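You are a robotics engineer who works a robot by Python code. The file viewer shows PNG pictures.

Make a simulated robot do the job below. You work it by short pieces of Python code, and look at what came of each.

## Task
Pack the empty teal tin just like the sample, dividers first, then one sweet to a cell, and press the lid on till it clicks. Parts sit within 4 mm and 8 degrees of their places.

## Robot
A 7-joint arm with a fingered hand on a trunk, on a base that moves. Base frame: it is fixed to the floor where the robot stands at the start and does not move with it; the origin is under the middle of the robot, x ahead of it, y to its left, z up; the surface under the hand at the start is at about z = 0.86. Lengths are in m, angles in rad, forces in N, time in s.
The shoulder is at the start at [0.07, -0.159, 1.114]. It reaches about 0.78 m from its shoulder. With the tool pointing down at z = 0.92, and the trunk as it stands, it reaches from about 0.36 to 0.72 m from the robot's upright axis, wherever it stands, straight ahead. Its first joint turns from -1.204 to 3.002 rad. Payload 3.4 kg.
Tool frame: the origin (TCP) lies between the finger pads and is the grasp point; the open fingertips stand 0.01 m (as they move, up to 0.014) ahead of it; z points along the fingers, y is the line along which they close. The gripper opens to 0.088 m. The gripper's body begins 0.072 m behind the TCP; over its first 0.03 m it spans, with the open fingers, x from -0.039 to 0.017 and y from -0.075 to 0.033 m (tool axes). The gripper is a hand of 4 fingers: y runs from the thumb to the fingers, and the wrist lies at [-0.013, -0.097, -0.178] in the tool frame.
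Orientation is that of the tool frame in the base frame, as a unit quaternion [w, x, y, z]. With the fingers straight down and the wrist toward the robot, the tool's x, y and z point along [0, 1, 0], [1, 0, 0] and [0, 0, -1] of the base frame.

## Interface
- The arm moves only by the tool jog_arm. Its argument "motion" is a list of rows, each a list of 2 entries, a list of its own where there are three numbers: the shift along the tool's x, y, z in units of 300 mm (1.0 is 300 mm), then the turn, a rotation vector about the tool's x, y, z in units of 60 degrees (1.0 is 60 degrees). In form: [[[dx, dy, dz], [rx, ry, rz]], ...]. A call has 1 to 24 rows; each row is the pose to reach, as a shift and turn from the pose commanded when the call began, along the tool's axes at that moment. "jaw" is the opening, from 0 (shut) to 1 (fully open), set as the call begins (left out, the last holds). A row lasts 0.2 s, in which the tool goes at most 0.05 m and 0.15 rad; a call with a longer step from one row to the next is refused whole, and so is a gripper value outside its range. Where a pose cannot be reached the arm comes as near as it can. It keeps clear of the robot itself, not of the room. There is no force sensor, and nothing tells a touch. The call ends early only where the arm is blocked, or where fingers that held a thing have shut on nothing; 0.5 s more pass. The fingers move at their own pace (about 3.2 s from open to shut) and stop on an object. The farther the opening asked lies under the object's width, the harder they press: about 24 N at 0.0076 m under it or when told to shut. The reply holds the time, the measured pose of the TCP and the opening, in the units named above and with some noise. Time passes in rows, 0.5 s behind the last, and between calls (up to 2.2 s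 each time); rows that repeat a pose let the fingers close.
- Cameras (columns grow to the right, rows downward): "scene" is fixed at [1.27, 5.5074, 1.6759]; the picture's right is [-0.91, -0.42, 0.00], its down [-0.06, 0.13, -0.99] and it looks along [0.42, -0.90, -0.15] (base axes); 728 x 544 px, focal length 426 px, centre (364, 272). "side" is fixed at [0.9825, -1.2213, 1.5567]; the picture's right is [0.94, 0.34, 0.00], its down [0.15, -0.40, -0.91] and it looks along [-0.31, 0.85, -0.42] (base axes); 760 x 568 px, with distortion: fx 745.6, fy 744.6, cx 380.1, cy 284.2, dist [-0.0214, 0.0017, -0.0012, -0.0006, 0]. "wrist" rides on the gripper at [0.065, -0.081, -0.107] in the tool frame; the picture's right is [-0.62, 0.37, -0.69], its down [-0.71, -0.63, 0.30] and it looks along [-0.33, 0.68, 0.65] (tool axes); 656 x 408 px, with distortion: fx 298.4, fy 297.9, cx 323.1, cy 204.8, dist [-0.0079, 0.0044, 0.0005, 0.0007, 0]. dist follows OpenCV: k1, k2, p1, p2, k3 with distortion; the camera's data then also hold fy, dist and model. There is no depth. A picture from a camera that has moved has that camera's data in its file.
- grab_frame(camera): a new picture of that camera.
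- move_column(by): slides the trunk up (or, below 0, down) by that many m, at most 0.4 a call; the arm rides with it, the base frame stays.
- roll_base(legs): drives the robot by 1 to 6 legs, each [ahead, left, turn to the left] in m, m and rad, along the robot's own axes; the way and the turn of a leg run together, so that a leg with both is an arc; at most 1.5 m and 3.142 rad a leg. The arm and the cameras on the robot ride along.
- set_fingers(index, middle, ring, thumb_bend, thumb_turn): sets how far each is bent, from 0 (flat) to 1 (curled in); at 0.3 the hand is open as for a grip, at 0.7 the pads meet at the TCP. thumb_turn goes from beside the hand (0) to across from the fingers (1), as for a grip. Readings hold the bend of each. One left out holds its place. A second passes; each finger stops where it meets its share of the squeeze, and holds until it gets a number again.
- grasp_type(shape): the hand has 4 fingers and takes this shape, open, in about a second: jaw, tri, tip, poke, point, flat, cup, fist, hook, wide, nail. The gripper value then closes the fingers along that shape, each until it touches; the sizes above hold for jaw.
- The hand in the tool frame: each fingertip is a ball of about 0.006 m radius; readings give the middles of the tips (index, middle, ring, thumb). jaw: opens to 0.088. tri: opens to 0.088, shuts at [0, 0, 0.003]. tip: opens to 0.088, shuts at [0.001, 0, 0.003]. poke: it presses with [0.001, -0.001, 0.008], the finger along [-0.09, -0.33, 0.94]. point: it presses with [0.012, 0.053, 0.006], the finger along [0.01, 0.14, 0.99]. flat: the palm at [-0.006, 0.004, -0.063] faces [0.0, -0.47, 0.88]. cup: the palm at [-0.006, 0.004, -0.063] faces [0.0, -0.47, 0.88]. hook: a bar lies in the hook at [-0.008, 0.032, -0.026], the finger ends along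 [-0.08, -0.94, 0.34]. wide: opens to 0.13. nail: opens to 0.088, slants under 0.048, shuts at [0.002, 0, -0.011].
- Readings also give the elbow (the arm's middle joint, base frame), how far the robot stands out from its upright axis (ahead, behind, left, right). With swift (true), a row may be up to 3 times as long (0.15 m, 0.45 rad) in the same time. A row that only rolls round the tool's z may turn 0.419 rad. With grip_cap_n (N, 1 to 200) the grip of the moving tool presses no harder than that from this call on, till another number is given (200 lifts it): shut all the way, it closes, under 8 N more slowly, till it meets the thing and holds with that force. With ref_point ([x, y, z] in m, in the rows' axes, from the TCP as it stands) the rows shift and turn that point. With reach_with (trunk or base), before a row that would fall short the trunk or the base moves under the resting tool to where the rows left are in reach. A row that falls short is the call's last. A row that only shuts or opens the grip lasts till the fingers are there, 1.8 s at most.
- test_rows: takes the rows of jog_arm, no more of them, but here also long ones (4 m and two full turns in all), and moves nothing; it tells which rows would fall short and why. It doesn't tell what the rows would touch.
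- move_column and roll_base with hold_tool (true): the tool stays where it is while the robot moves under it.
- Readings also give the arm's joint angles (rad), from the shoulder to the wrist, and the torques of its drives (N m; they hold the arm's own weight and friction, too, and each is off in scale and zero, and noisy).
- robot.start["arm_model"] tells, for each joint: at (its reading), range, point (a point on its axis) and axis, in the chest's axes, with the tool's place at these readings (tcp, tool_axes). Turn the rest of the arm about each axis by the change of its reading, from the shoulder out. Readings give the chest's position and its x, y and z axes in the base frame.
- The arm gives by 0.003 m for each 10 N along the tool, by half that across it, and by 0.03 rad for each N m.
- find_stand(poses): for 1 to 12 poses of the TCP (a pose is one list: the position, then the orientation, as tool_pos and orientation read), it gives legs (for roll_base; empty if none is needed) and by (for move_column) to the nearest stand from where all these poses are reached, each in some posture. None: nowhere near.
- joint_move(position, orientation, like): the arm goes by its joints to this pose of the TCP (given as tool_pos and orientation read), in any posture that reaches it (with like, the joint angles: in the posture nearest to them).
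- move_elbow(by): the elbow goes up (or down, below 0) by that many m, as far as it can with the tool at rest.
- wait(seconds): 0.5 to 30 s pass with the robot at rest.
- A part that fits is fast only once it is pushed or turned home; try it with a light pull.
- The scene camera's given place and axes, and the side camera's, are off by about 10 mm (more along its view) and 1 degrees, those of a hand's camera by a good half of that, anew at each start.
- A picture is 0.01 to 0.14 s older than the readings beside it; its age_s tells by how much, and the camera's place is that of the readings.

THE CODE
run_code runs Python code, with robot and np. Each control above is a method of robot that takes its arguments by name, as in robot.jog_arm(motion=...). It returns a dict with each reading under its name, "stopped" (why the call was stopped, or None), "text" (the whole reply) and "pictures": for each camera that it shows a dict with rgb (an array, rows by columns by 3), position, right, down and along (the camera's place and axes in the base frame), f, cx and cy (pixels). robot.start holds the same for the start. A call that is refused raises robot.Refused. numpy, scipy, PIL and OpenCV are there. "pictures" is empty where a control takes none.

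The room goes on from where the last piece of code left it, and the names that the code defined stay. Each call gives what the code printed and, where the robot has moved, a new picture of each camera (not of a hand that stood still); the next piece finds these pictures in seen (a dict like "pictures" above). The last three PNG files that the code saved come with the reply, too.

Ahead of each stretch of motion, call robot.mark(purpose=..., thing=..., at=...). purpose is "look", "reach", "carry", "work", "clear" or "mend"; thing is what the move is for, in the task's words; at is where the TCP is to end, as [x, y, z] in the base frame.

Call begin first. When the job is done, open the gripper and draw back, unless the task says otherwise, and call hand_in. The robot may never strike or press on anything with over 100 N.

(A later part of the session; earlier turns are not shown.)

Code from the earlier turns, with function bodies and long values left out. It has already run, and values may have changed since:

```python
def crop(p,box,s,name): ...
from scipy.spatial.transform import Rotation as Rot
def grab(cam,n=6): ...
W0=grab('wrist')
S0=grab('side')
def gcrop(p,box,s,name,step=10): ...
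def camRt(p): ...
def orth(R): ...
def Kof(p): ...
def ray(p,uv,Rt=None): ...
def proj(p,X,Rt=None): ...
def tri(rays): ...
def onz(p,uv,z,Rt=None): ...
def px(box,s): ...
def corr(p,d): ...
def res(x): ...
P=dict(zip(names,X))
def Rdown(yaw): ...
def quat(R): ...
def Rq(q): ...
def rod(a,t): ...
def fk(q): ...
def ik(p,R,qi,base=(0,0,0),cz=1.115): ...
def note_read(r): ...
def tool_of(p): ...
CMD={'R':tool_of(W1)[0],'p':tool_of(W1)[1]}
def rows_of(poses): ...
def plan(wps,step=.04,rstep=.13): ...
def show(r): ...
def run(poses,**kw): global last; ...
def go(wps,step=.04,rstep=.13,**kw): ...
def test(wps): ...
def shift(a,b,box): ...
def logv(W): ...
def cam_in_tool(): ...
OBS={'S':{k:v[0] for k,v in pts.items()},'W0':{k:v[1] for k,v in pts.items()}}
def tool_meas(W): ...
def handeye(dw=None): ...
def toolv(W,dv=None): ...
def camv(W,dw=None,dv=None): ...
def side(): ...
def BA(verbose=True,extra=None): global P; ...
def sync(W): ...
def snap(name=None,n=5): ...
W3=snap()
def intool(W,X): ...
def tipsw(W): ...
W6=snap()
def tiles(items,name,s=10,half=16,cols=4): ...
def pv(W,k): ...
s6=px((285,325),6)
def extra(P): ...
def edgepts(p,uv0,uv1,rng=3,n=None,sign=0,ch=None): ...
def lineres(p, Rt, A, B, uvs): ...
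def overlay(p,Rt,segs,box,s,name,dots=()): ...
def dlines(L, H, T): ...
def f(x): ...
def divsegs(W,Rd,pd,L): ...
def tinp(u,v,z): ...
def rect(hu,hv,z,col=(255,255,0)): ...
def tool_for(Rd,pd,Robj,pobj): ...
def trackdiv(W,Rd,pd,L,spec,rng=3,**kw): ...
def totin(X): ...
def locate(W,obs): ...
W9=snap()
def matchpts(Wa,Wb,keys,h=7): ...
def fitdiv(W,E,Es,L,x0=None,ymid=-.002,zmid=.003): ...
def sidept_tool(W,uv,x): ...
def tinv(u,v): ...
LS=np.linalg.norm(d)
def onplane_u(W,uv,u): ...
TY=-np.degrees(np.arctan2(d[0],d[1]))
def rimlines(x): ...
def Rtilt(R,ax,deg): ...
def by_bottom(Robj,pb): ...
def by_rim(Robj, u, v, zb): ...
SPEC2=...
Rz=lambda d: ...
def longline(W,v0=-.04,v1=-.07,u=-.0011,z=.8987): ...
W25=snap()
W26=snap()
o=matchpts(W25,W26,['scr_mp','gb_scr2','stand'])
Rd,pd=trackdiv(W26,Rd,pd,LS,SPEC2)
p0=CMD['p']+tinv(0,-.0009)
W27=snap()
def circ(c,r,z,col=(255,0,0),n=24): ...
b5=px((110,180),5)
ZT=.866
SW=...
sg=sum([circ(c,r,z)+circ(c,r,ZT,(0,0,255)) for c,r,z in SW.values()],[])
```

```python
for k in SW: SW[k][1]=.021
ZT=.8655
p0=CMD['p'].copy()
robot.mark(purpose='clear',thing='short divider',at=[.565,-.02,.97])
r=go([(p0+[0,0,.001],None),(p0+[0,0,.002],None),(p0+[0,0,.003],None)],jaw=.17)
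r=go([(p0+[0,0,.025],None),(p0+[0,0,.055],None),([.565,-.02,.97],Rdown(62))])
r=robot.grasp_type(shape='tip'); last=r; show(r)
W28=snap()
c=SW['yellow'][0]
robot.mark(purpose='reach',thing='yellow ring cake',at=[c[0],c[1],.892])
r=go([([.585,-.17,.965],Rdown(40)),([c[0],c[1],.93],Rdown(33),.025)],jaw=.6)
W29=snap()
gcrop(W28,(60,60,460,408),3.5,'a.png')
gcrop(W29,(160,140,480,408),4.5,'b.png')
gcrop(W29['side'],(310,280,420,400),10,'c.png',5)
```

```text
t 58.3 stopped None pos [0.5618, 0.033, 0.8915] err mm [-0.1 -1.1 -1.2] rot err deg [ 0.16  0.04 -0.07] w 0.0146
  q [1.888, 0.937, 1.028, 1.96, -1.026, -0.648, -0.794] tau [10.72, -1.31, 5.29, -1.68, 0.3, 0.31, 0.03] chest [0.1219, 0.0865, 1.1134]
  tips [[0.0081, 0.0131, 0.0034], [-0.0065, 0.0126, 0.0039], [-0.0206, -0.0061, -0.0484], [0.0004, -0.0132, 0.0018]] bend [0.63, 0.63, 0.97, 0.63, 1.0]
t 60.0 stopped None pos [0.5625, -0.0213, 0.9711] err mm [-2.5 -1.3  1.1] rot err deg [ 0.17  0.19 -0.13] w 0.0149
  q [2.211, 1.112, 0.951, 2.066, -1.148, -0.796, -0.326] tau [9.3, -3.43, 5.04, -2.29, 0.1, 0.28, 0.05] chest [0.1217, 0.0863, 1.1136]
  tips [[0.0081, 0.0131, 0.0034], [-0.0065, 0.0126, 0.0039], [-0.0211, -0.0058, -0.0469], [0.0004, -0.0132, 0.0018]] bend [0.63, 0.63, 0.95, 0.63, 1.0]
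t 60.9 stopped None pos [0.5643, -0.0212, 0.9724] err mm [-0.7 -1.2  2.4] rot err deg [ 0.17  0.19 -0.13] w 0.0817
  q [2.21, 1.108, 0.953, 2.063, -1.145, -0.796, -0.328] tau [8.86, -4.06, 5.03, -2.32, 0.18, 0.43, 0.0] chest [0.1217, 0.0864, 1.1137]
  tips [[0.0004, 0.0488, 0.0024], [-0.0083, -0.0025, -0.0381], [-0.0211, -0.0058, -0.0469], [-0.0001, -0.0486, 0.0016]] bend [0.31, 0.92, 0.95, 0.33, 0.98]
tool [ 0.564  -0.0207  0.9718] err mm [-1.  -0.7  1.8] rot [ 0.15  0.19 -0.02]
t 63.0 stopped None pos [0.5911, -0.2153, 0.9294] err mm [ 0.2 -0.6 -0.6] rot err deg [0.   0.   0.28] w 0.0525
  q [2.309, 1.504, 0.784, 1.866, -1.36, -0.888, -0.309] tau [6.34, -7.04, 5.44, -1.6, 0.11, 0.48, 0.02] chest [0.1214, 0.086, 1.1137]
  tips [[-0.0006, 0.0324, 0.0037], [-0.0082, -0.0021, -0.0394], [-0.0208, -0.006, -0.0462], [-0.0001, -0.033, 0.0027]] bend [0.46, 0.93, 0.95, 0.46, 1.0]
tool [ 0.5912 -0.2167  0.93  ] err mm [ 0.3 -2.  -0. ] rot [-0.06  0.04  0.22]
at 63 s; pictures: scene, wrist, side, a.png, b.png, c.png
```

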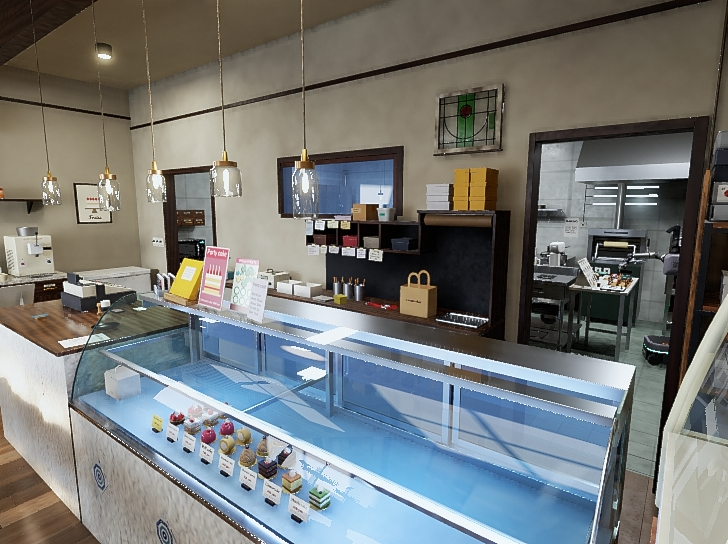

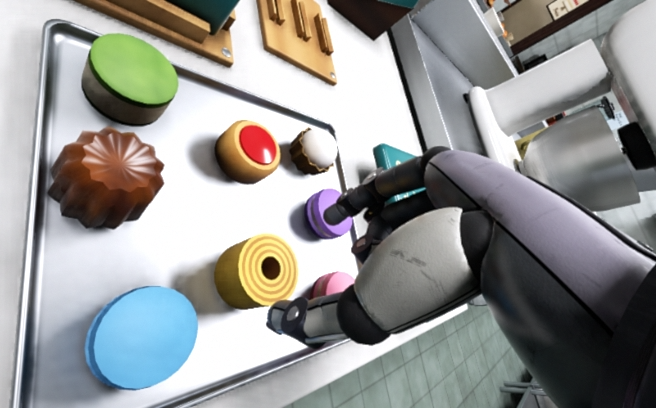

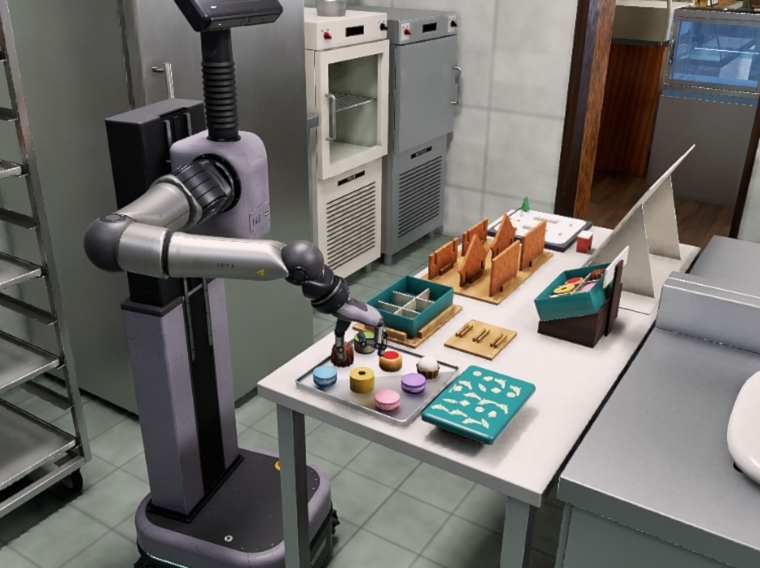

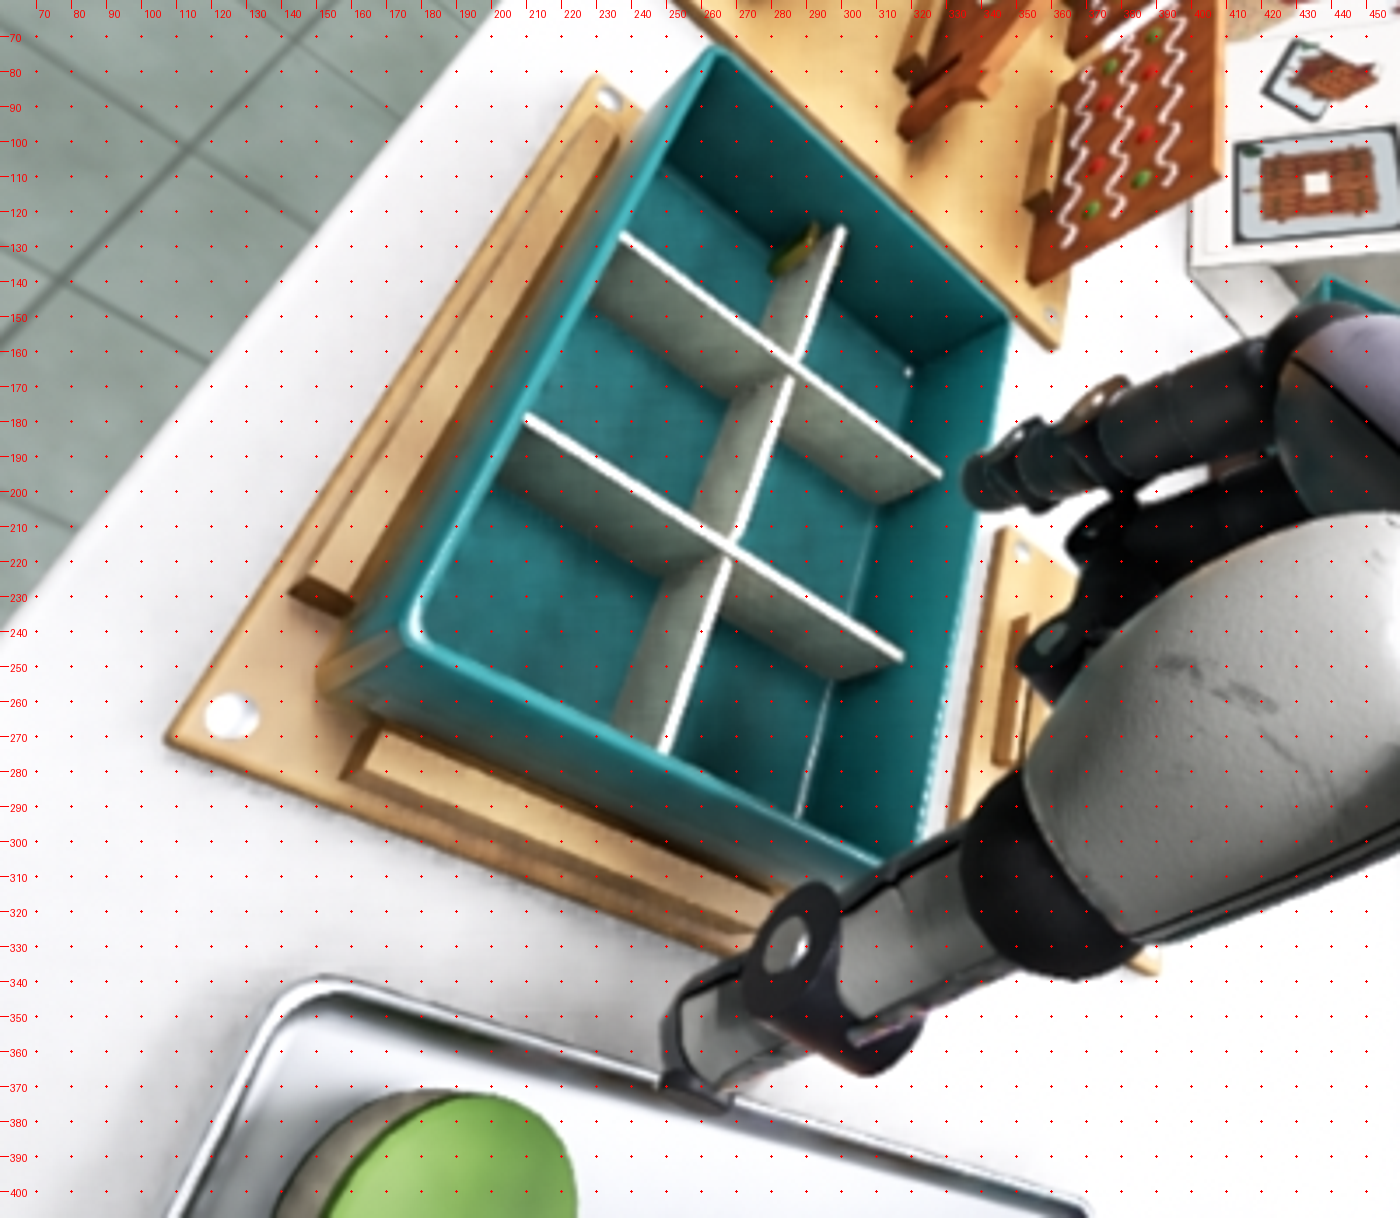

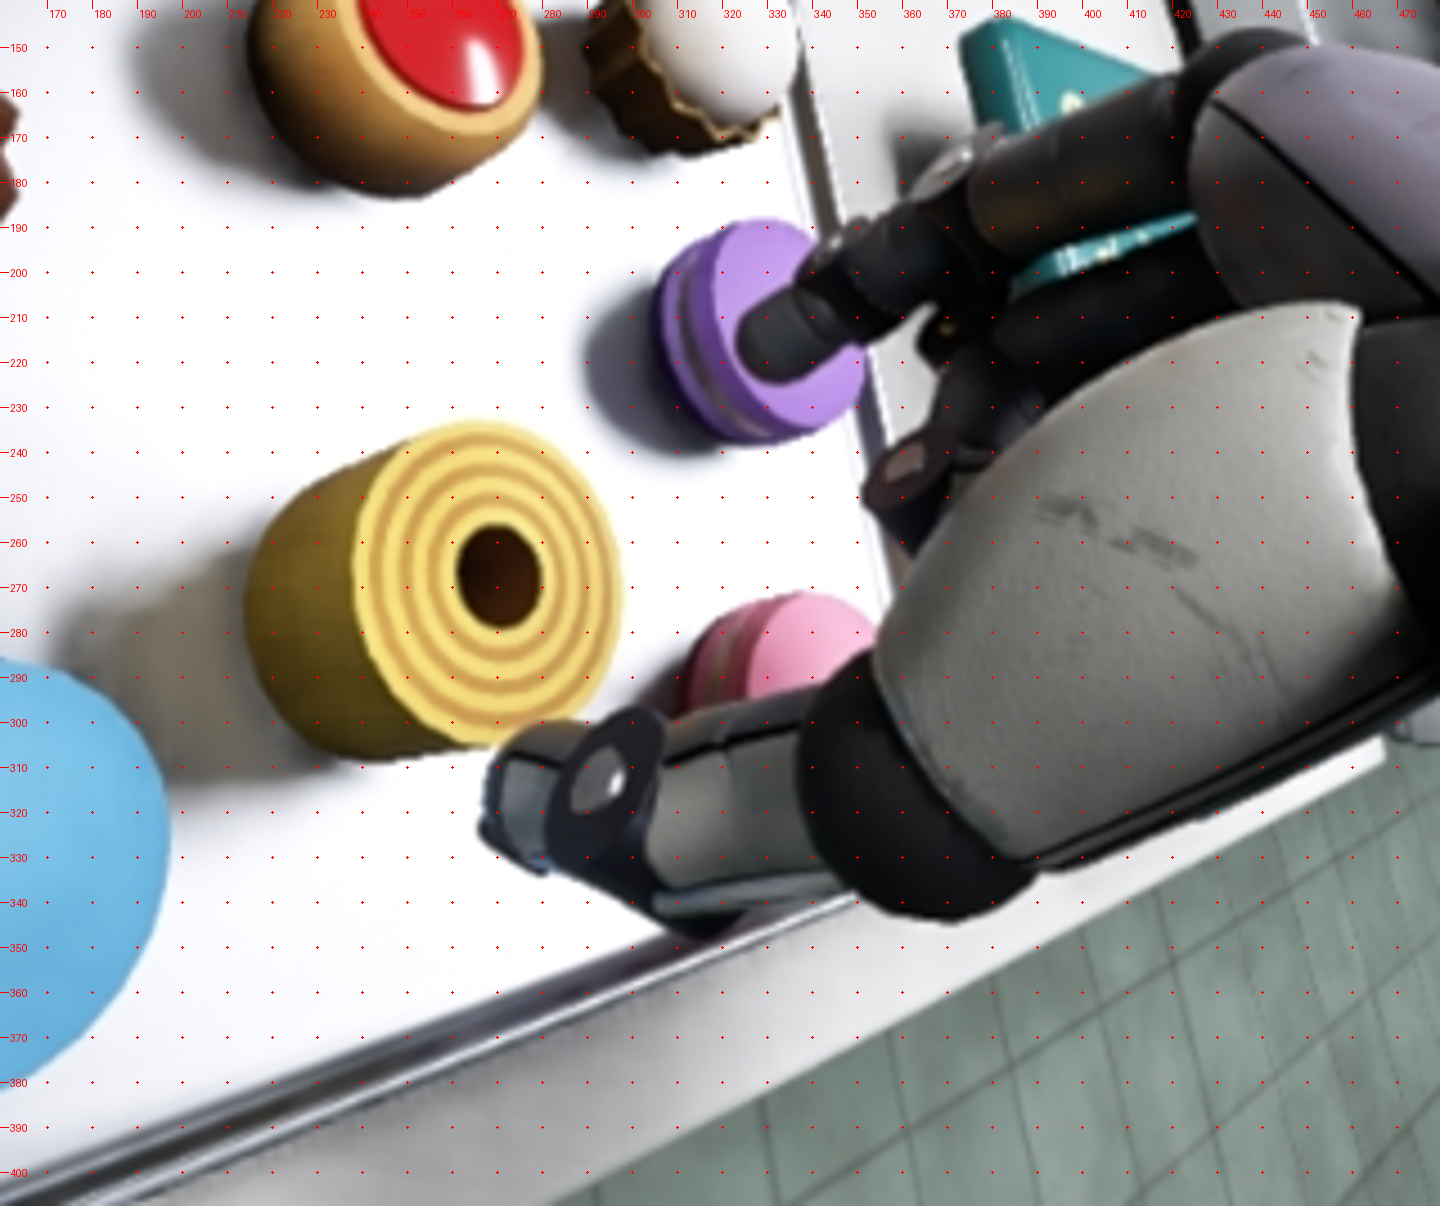

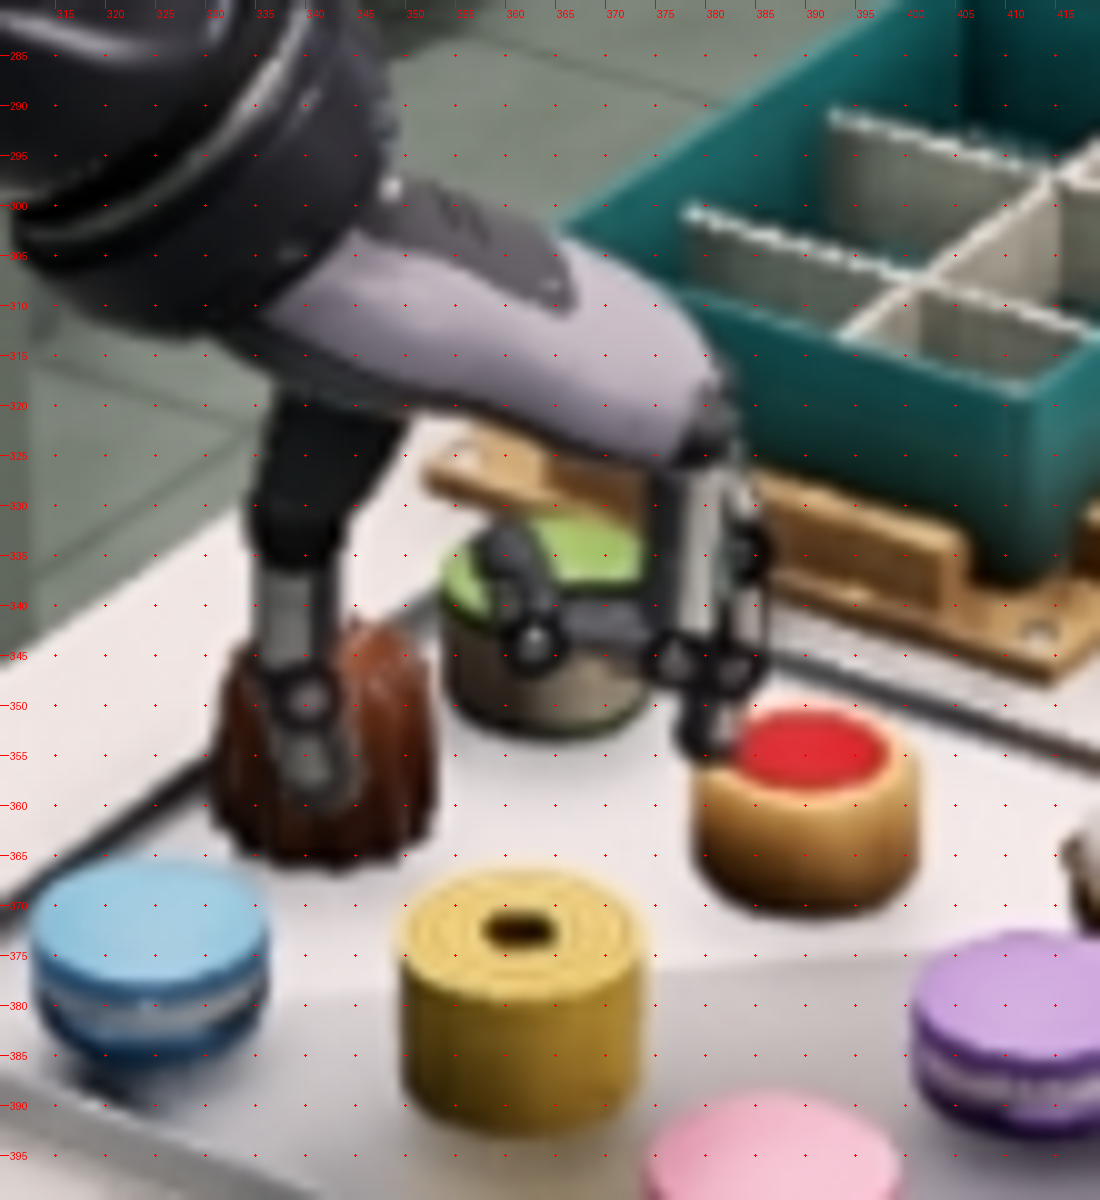

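```python
a=px((60,60),3.5)
locate(W28,{'scr_mm':a(231,716),'scr_mp':a(609,99),'gb_scr':a(1051,316),'rack_scr':a(1023,553)})
ZD=.8987
for n,uv in [('x+',a(791,367)),('x-',a(728,549)),('l+',a(843,227)),('s+far',a(942,476)),('s-far',a(904,658)),('s+near',a(622,234)),('s-near',a(526,417)),('l-',a(664,750))]: print(n,np.round(totin(onz(W28,uv,ZD,camv(W28)))*1000,1))
for n,uv,x in [('PIP',(383.5,334.5),0),('DIP',(383,346.3),0),('tip',(380.3,353),0),('thIP',(340,349.8),-.006),('thtip',(341.3,357),0),('thMCP',(339,331),0),('rPIP',(377,345.5),-.034),('rDIP',(363,343),-.03)]: print(n,sidept_tool(W29,uv,x))
def wristpt_tool(W,uv,x):
    o,v=ray(W,uv,handeye()); return o+v*(x-o[0])/v[0]
b=px((160,140),4.5)
print('hubs',[wristpt_tool(W29,b(*uv),x) for uv,x in [((840,238),.0065),((950,165),.009),((598,768),.007)]])
b4=px((100,100),4)
print('hubs W3',[wristpt_tool(W3,b4(*uv),x) for uv,x in [((906,409),.013),((1037,313),.014),((818,745),.007)]])
ta=tiles([(W29,pv(W29,k),k) for k in ('scr_pm','rack_scr2','yellow','stand')],'b.png')
sg=sum([circ(c,r,z)+circ(c,r,ZT,(0,0,255)) for c,r,z in SW.values()],[])
overlay(W29,camv(W29),sg,(40,20,380,400),3.6,'a.png')
```

```text
dv [ 1.1 -1.2 -0.2 -0.  -0.2  0.3] res px 0.64 tool [ 0.564  -0.0209  0.9722]
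x+ [ -1.4  25.6 898.7]
x- [ -1.4 -29.6 898.7]
l+ [ -0.5  81.  898.7]
s+far [ 52.9  27.9 898.7]
s-far [ 53.1 -29.1 898.7]
s+near [-52.   26.3 898.7]
s-near [-51.8 -28.7 898.7]
l- [ -0.3 -76.3 898.7]
PIP [ 0.      0.0375 -0.0329]
DIP [ 0.      0.037  -0.0104]
tip [0.     0.0325 0.0019]
thIP [-0.006  -0.0372 -0.016 ]
thtip [ 0.     -0.034   0.0016]
thMCP [ 0.     -0.0374 -0.0479]
rPIP [-0.034   0.0184 -0.0331]
rDIP [-0.03   -0.0039 -0.0381]
hubs [array([ 0.0065,  0.0403, -0.0087]), array([ 0.009 ,  0.041 , -0.0274]), array([ 0.007 , -0.0362, -0.0131])]
hubs W3 [array([ 0.013 ,  0.0261, -0.0054]), array([ 0.014 ,  0.0342, -0.0256]), array([ 0.007 , -0.0249, -0.0129])]
at 63 s; pictures: b.png, a.png
```

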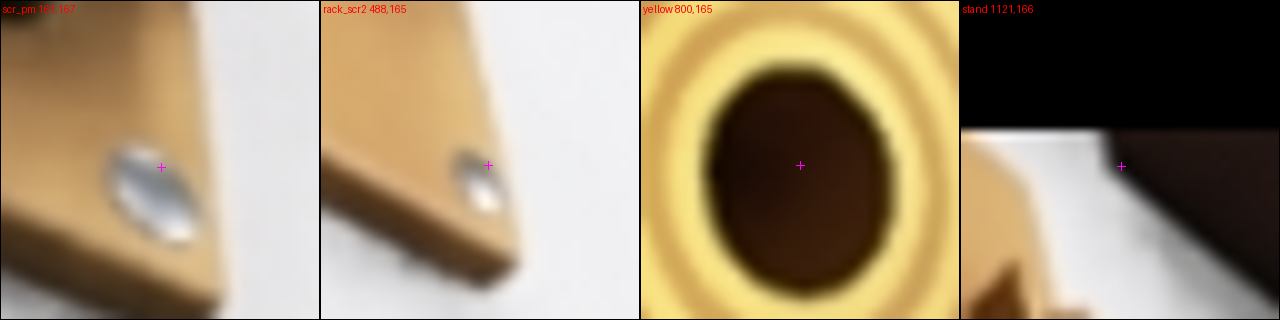

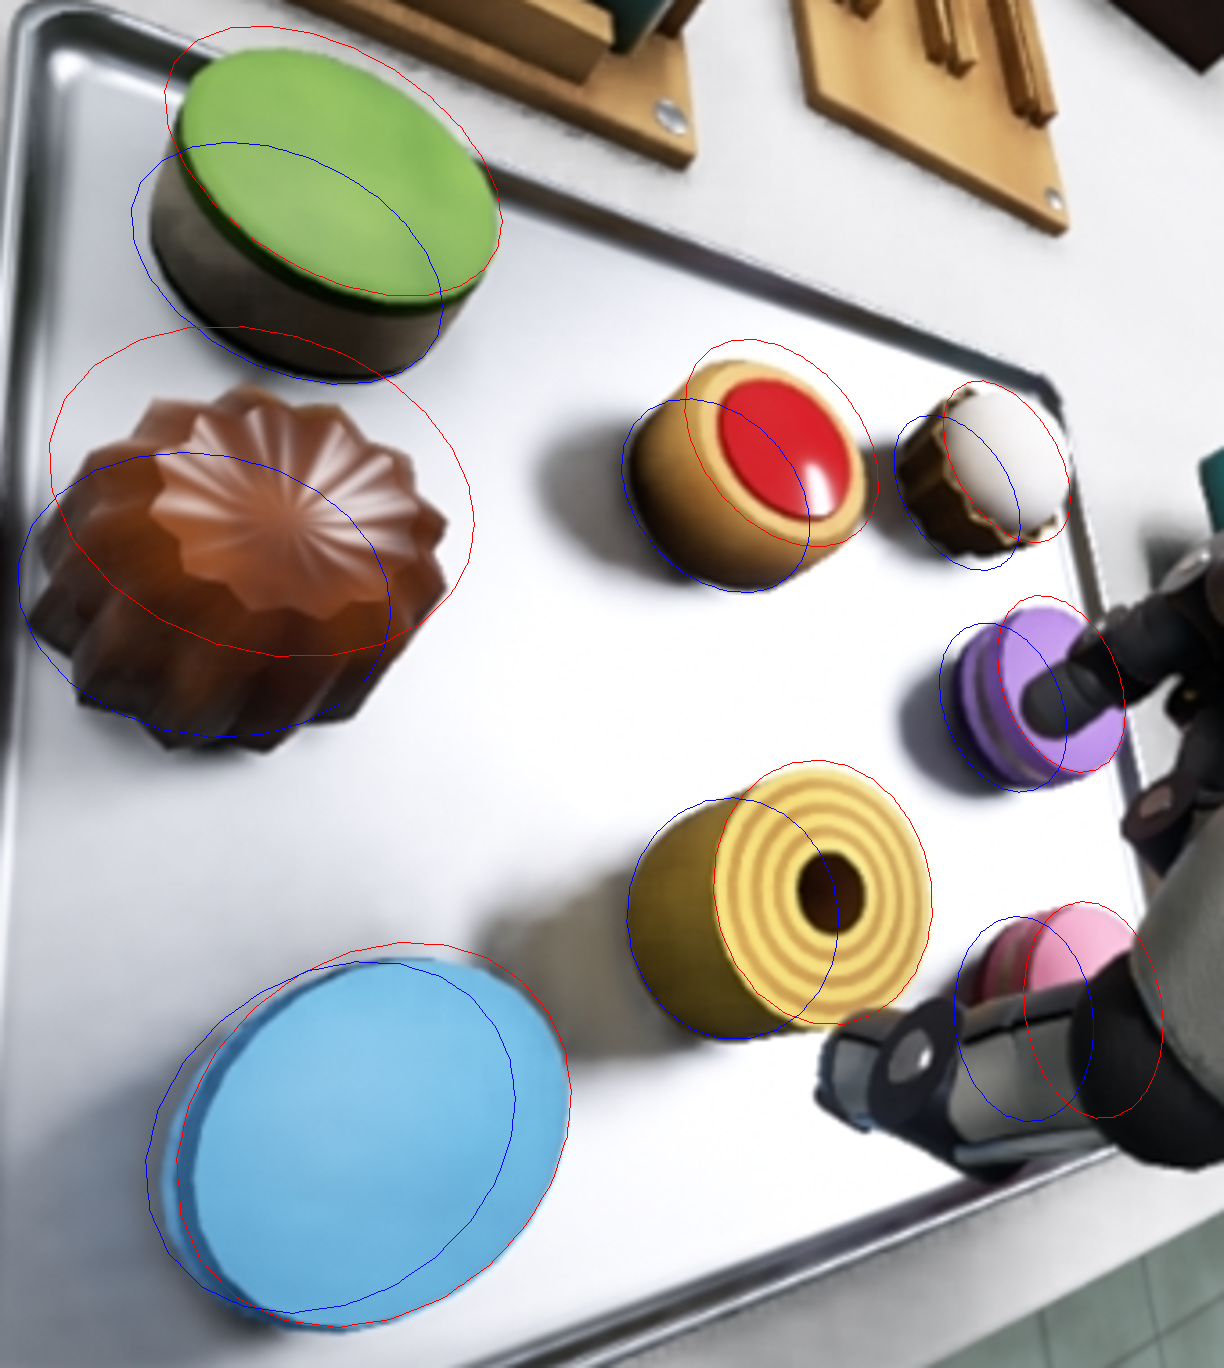

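```python
locate(W29,{'scr_pm':ta(151,194),'rack_scr2':ta(480,183),'yellow':ta(799,180),'stand':ta(1105,171)})
a=px((40,20),3.6)
for k,w29,s_,w0 in [('green',a(344,186),OBS['S']['green'],OBS['W0']['green']),('jam',a(786,451),OBS['S']['jam'],OBS['W0']['jam']),('can',a(292,518),s6(346,117),b5(403,925)),('white',a(1003,468),s6(858,243),b5(680,408))]:
    X,e=tri([ray(W29,w29,camv(W29))]*3+[ray(S0,s_,side()),ray(W0,w0,camv(W0))]); print(k,X,np.round(e,4)); SW[k][0]=X[:2]; SW[k][2]=X[2]
ZF=.8733; ZR=.9135; U0,V0=-.0008,-.0008
def caps(half):
    # capsules in the tool frame for tips at +-half
    f=(half-.0175)/.015
    L=lambda a,b:np.array(a)+(np.array(b)-np.array(a))*f
    tip=np.array([0,half,.0037]);dip=L([0,.027,-.006],[0,.038,-.009]);pip=L([0,.036,-.027],[0,.0395,-.031]);mcp=np.array([.005,.026,-.072])
    tt=np.array([0,-half-.0005,.0025]);ip=L([0,-.0245,-.014],[0,-.0365,-.014]);tm=L([0,-.028,-.049],[0,-.0375,-.048])
    return [(tip,dip,.006),(dip,pip,.0067),(pip,mcp,.008),(tt,ip,.0067),(ip,tm,.0075),(np.array([-.011,.021,-.028]),np.array([-.009,0,-.028]),.007),(np.array([-.03,.019,-.032]),np.array([-.025,-.004,-.035]),.007),(np.array([-.03,.019,-.032]),np.array([-.03,.021,-.07]),.008)]
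def cappts(half):
    X=[];r=[]
    for A,B,rr in caps(half):
        for t in np.linspace(0,1,8): X.append(A+(B-A)*t); r.append(rr)
    return np.array(X),np.array(r)
HU,HV=.0543,.082
BOX=[((HU,-1,0),(HU+.003,1,ZR)),((-HU-.003,-1,0),(-HU,1,ZR)),((-1,HV,0),(1,HV+.003,ZR)),((-1,-HV-.003,0),(1,-HV,ZR)),((-.00125,-HV,0),(.00125,HV,ZD)),((-HU,.02625,0),(HU,.02875,ZD)),((-HU,-.02875,0),(HU,-.02625,ZD)),((-.0056,.074,0),(.0056,HV,.8927)),((-.0056,-HV,0),(.0056,-.074,.8927))]
BL=np.array([b[0] for b in BOX]);BH=np.array([b[1] for b in BOX])
def clear(X,r):
    q=np.maximum(BL[None]-X[:,None],X[:,None]-BH[None]); d=np.linalg.norm(np.maximum(q,0),axis=2)+np.minimum(q.max(2),0); return (d.min(1)-r)
def Rg_(yaw,pitch,roll): return Rdown(yaw)@Rot.from_euler('XY',[pitch,roll],degrees=True).as_matrix()
CELL={'jam':(-.0277,.0553),'yellow':(-.0277,0),'white':(-.0277,-.0553),'can':(.0277,.0553),'pink':(.0277,0),'green':(.0277,-.0553)}
MID=np.array([0,0,.003])
def minh(k,yaw,pitch,roll,half,du=0,dv=0,m=0):
    X,r=cappts(half); X=(X-MID)@Rg_(yaw,pitch,roll).T+[CELL[k][0]+du,CELL[k][1]+dv,ZF]
    hs=np.arange(.05,.008,-.0005)
    for h in hs:
        if clear(X+[0,0,h],r).min()<m: return h+.0005
    return hs[-1]
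import itertools
for k,half in [('yellow',.028),('pink',.028),('white',.028),('jam',.027),('green',.028),('can',.025)]:
    out=[]
    for y0 in (-45,45,135):
        best=sorted([(round(minh(k,y0+dy,p_,ro,half)*1000+abs(np.sin(np.radians(p_)))*27,1),y0+dy,p_,ro) for dy in (-15,-10,-5,0,5,10,15) for p_ in (-10,-5,0,5,10) for ro in (-30,-15,0,15,30)],key=lambda x:x[0]+.01*abs(x[3])+.01*abs(x[2]))
        out.append(best[:3])
    print(k); [print('   ',[(float(x[0]),)+x[1:] for x in o]) for o in out]
```

```text
dv [ 2.5 -0.6 -2.5 -0.3  0.8  1.1] res px 0.69 tool [ 0.5909 -0.216   0.9311]
green [ 0.5496 -0.0946  0.8907] [0.0005 0.0005 0.0005 0.0014 0.0004]
jam [ 0.6147 -0.1353  0.8893] [0.0001 0.0001 0.0001 0.0003 0.0001]
can [ 0.5286 -0.1492  0.8994] [0.0006 0.0006 0.0006 0.0012 0.0013]
white [ 0.6843 -0.1357  0.8827] [0.0003 0.0003 0.0003 0.0005 0.001 ]
yellow
    [(30.5, -50, 0, -15), (30.5, -50, 0, -30), (31.0, -50, 0, 0)]
    [(30.5, 50, 0, 15), (30.5, 50, 0, 30), (31.0, 50, 0, 0)]
    [(30.0, 130, 0, 30), (31.0, 125, 0, 30), (31.5, 125, 0, 0)]
pink
    [(30.0, -50, 0, 30), (31.0, -55, 0, 30), (31.5, -55, 0, 0)]
    [(30.0, 50, 0, -30), (31.0, 55, 0, -30), (31.5, 55, 0, 0)]
    [(30.5, 130, 0, -15), (30.5, 130, 0, -30), (31.0, 130, 0, 0)]
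white
    [(37.7, -45, -10, -30), (39.9, -45, 5, -30), (41.0, -45, 0, -30)]
    [(37.7, 45, 10, 0), (39.7, 45, 10, 15), (40.2, 45, 10, -15)]
    [(32.9, 135, -5, 30), (34.0, 135, 0, 30), (37.7, 135, -10, 30)]
jam
    [(34.7, -45, 10, 0), (35.9, -45, 5, 0), (37.7, -45, 10, -15)]
    [(31.9, 45, -5, 30), (32.5, 45, 0, 30), (36.0, 45, 0, 15)]
    [(35.7, 135, -10, 0), (37.9, 135, -5, 0), (38.2, 135, -10, -15)]
green
    [(37.7, -45, -10, 0), (39.4, -45, -5, 0), (39.2, -45, -10, 15)]
    [(32.9, 45, -5, -30), (34.0, 45, 0, -30), (37.7, 45, -10, -30)]
    [(37.7, 135, 10, 0), (39.7, 135, 10, -15), (40.2, 135, 10, 15)]
can
    [(25.5, -45, 0, 30), (27.0, -50, 0, 30), (27.9, -50, -5, 30)]
    [(33.2, 45, -10, 0), (34.9, 45, -5, 0), (35.2, 50, -10, 15)]
    [(25.5, 135, 0, -30), (27.0, 140, 0, -30), (27.4, 140, -5, -30)]
at 63 s; pictures: none, as the robot has not moved
```

```python
from scipy.optimize import minimize
def cl(k,yaw,pitch,roll,half,du,dv,h):
    X,r=cappts(half); X=(X-MID)@Rg_(yaw,pitch,roll).T+[CELL[k][0]+du,CELL[k][1]+dv,ZF]
    return min(clear(X+[0,0,h+dh],r).min() for dh in (0,.004,.008))
def best(k,y0,half,h,rollmax=30,pmax=8):
    bb=None
    for ro in (-rollmax*.7,0,rollmax*.7):
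        s=minimize(lambda x:-cl(k,y0+x[0]*10,x[1]*10,x[2]*20,half,x[3]*.001,x[4]*.001,h)*1000+.03*x[2]**2,[0,0,ro/20,0,0],method='Nelder-Mead',bounds=[(-2,2),(-pmax/10,pmax/10),(-rollmax/20-1e-6,rollmax/20+1e-6),(-1.1,1.1),(-1.1,1.1)],options={'maxfev':350,'initial_simplex':np.vstack([[0,0,ro/20,0,0],np.array([0,0,ro/20,0,0])+np.eye(5)*.4])})
        if bb is None or s.fun<bb.fun: bb=s
    x=bb.x; return 'clr %.1f yaw %d pitch %d roll %d du %.1f dv %.1f'%(-bb.fun,y0+x[0]*10,x[1]*10,x[2]*20,x[3],x[4])
import warnings; warnings.filterwarnings('ignore')
for k,half,hs in [('yellow',.026,(.024,.028)),('pink',.026,(.015,.021)),('white',.025,(.016,.022)),('jam',.0252,(.018,.024)),('green',.0255,(.022,.027)),('can',.0235,(.026,))]:
    for h in hs:
        print(k,h,' | '.join(best(k,y0,half,h) for y0 in (-45,45,135)))
```

```text
yellow 0.024 clr 0.0 yaw -46 pitch 1 roll -11 du -0.2 dv -0.1 | clr 0.1 yaw 45 pitch 0 roll 14 du -0.0 dv 0.5 | clr 0.1 yaw 131 pitch -5 roll 18 du -1.0 dv 0.5
yellow 0.028 clr 1.6 yaw -45 pitch 0 roll -16 du 0.4 dv -0.3 | clr 1.6 yaw 44 pitch -1 roll 19 du 0.5 dv 0.5 | clr 1.2 yaw 132 pitch -6 roll 29 du -1.1 dv 1.1
pink 0.015 clr -2.5 yaw -46 pitch -4 roll 7 du 1.0 dv 0.8 | clr -2.5 yaw 46 pitch -4 roll -7 du 1.0 dv -0.8 | clr -2.7 yaw 134 pitch -3 roll -6 du 0.6 dv 0.7
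pink 0.021 clr -0.8 yaw -47 pitch -6 roll 6 du 0.2 dv -0.6 | clr -0.8 yaw 47 pitch -3 roll -13 du 0.5 dv -0.5 | clr -0.8 yaw 134 pitch -1 roll -11 du 0.2 dv 0.7
white 0.016 clr -2.4 yaw -45 pitch -3 roll -6 du -0.5 dv 0.2 | clr -2.7 yaw 44 pitch -1 roll 1 du 0.2 dv 0.8 | clr -2.7 yaw 133 pitch -4 roll 3 du -0.9 dv 1.1
white 0.022 clr -0.2 yaw -43 pitch -2 roll -21 du -1.1 dv -0.9 | clr -1.2 yaw 45 pitch 4 roll -1 du 0.4 dv 0.1 | clr -0.6 yaw 132 pitch -2 roll 18 du -1.1 dv -0.4
jam 0.018 clr -2.0 yaw -45 pitch -1 roll 0 du 1.1 dv -1.1 | clr -1.7 yaw 44 pitch -4 roll 13 du -0.7 dv 1.1 | clr -2.1 yaw 134 pitch -7 roll -4 du 1.0 dv 0.6
jam 0.024 clr -0.5 yaw -45 pitch 5 roll 2 du 0.3 dv 0.4 | clr 0.4 yaw 42 pitch -5 roll 21 du 0.5 dv 1.1 | clr -0.9 yaw 134 pitch -7 roll 0 du 1.1 dv -1.1
green 0.022 clr -1.5 yaw -45 pitch -8 roll 2 du -0.4 dv 1.0 | clr -0.8 yaw 47 pitch -1 roll -20 du 1.1 dv -1.1 | clr -1.4 yaw 135 pitch 3 roll 0 du -0.4 dv 0.7
green 0.027 clr -0.6 yaw -45 pitch -8 roll 0 du -1.1 dv 1.1 | clr 1.3 yaw 48 pitch -5 roll -28 du 1.1 dv 1.1 | clr 0.5 yaw 134 pitch 6 roll 0 du -0.1 dv 0.1
can 0.026 clr 2.0 yaw -47 pitch -3 roll 29 du 1.0 dv 0.3 | clr 0.1 yaw 46 pitch -8 roll 2 du -1.1 dv -1.1 | clr 2.0 yaw 137 pitch -3 roll -29 du 0.2 dv 1.1
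at 63 s; pictures: none, as the robot has not moved
```

```python
def tcp_for(mid,R): return np.array(mid)-R@MID
sync(W29)
c=SW['yellow'][0]; Rg=Rg_(TY+45,0,10); zc=.8887
g=tcp_for([c[0],c[1],zc],Rg)
r=go([(g+[0,0,.018],Rg,.012),(g,None,.009)],rstep=.09)
W30=snap()
r=go([(g,None)],jaw=0,grip_cap_n=5)
W31=snap()
sg=circ(c,.0207,.893)+circ(c,.0207,ZT,(0,0,255))
overlay(W30,camv(W30),sg,(230,170,400,340),6,'a.png')
overlay(W31,camv(W31),sg,(230,170,400,340),6,'b.png')
gcrop(W31['side'],(320,320,410,400),10,'c.png',5)
```

```text
t 64.2 stopped None pos [0.5905, -0.2162, 0.8913] err mm [-0.7 -1.  -0.4] rot err deg [ 0.11 -0.23 -0.31] w 0.0525
  q [2.196, 1.44, 0.733, 1.726, -1.072, -0.803, -0.485] tau [6.87, -6.43, 5.49, -1.52, 0.32, 0.4, -0.04] chest [0.1219, 0.0868, 1.114]
  tips [[-0.0006, 0.0324, 0.0037], [-0.0082, -0.0021, -0.0394], [-0.0208, -0.006, -0.0462], [-0.0001, -0.033, 0.0027]] bend [0.46, 0.93, 0.95, 0.46, 1.0]
tool [ 0.5898 -0.2165  0.8919] err mm [-1.4 -1.3  0.2] rot [ 0.04 -0.19 -0.26]
t 65.9 stopped None pos [0.5904, -0.2162, 0.8913] err mm [-0.8 -1.  -0.4] rot err deg [ 0.   -0.43 -0.32] w 0.0343
  q [2.196, 1.442, 0.733, 1.728, -1.073, -0.803, -0.485] tau [7.31, -6.18, 5.66, -1.5, 0.34, 0.33, 0.0] chest [0.1218, 0.0868, 1.1139]
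  tips [[-0.0001, 0.0219, 0.0032], [-0.0077, -0.0034, -0.046], [-0.0214, -0.0064, -0.0513], [0.0004, -0.0238, 0.002]] bend [0.55, 0.98, 0.99, 0.53, 1.0]
tool [ 0.5897 -0.2165  0.8919] err mm [-1.5 -1.3  0.3] rot [-0.01 -0.27 -0.27]
at 66 s; pictures: scene, wrist, side, a.png, b.png, c.png
```

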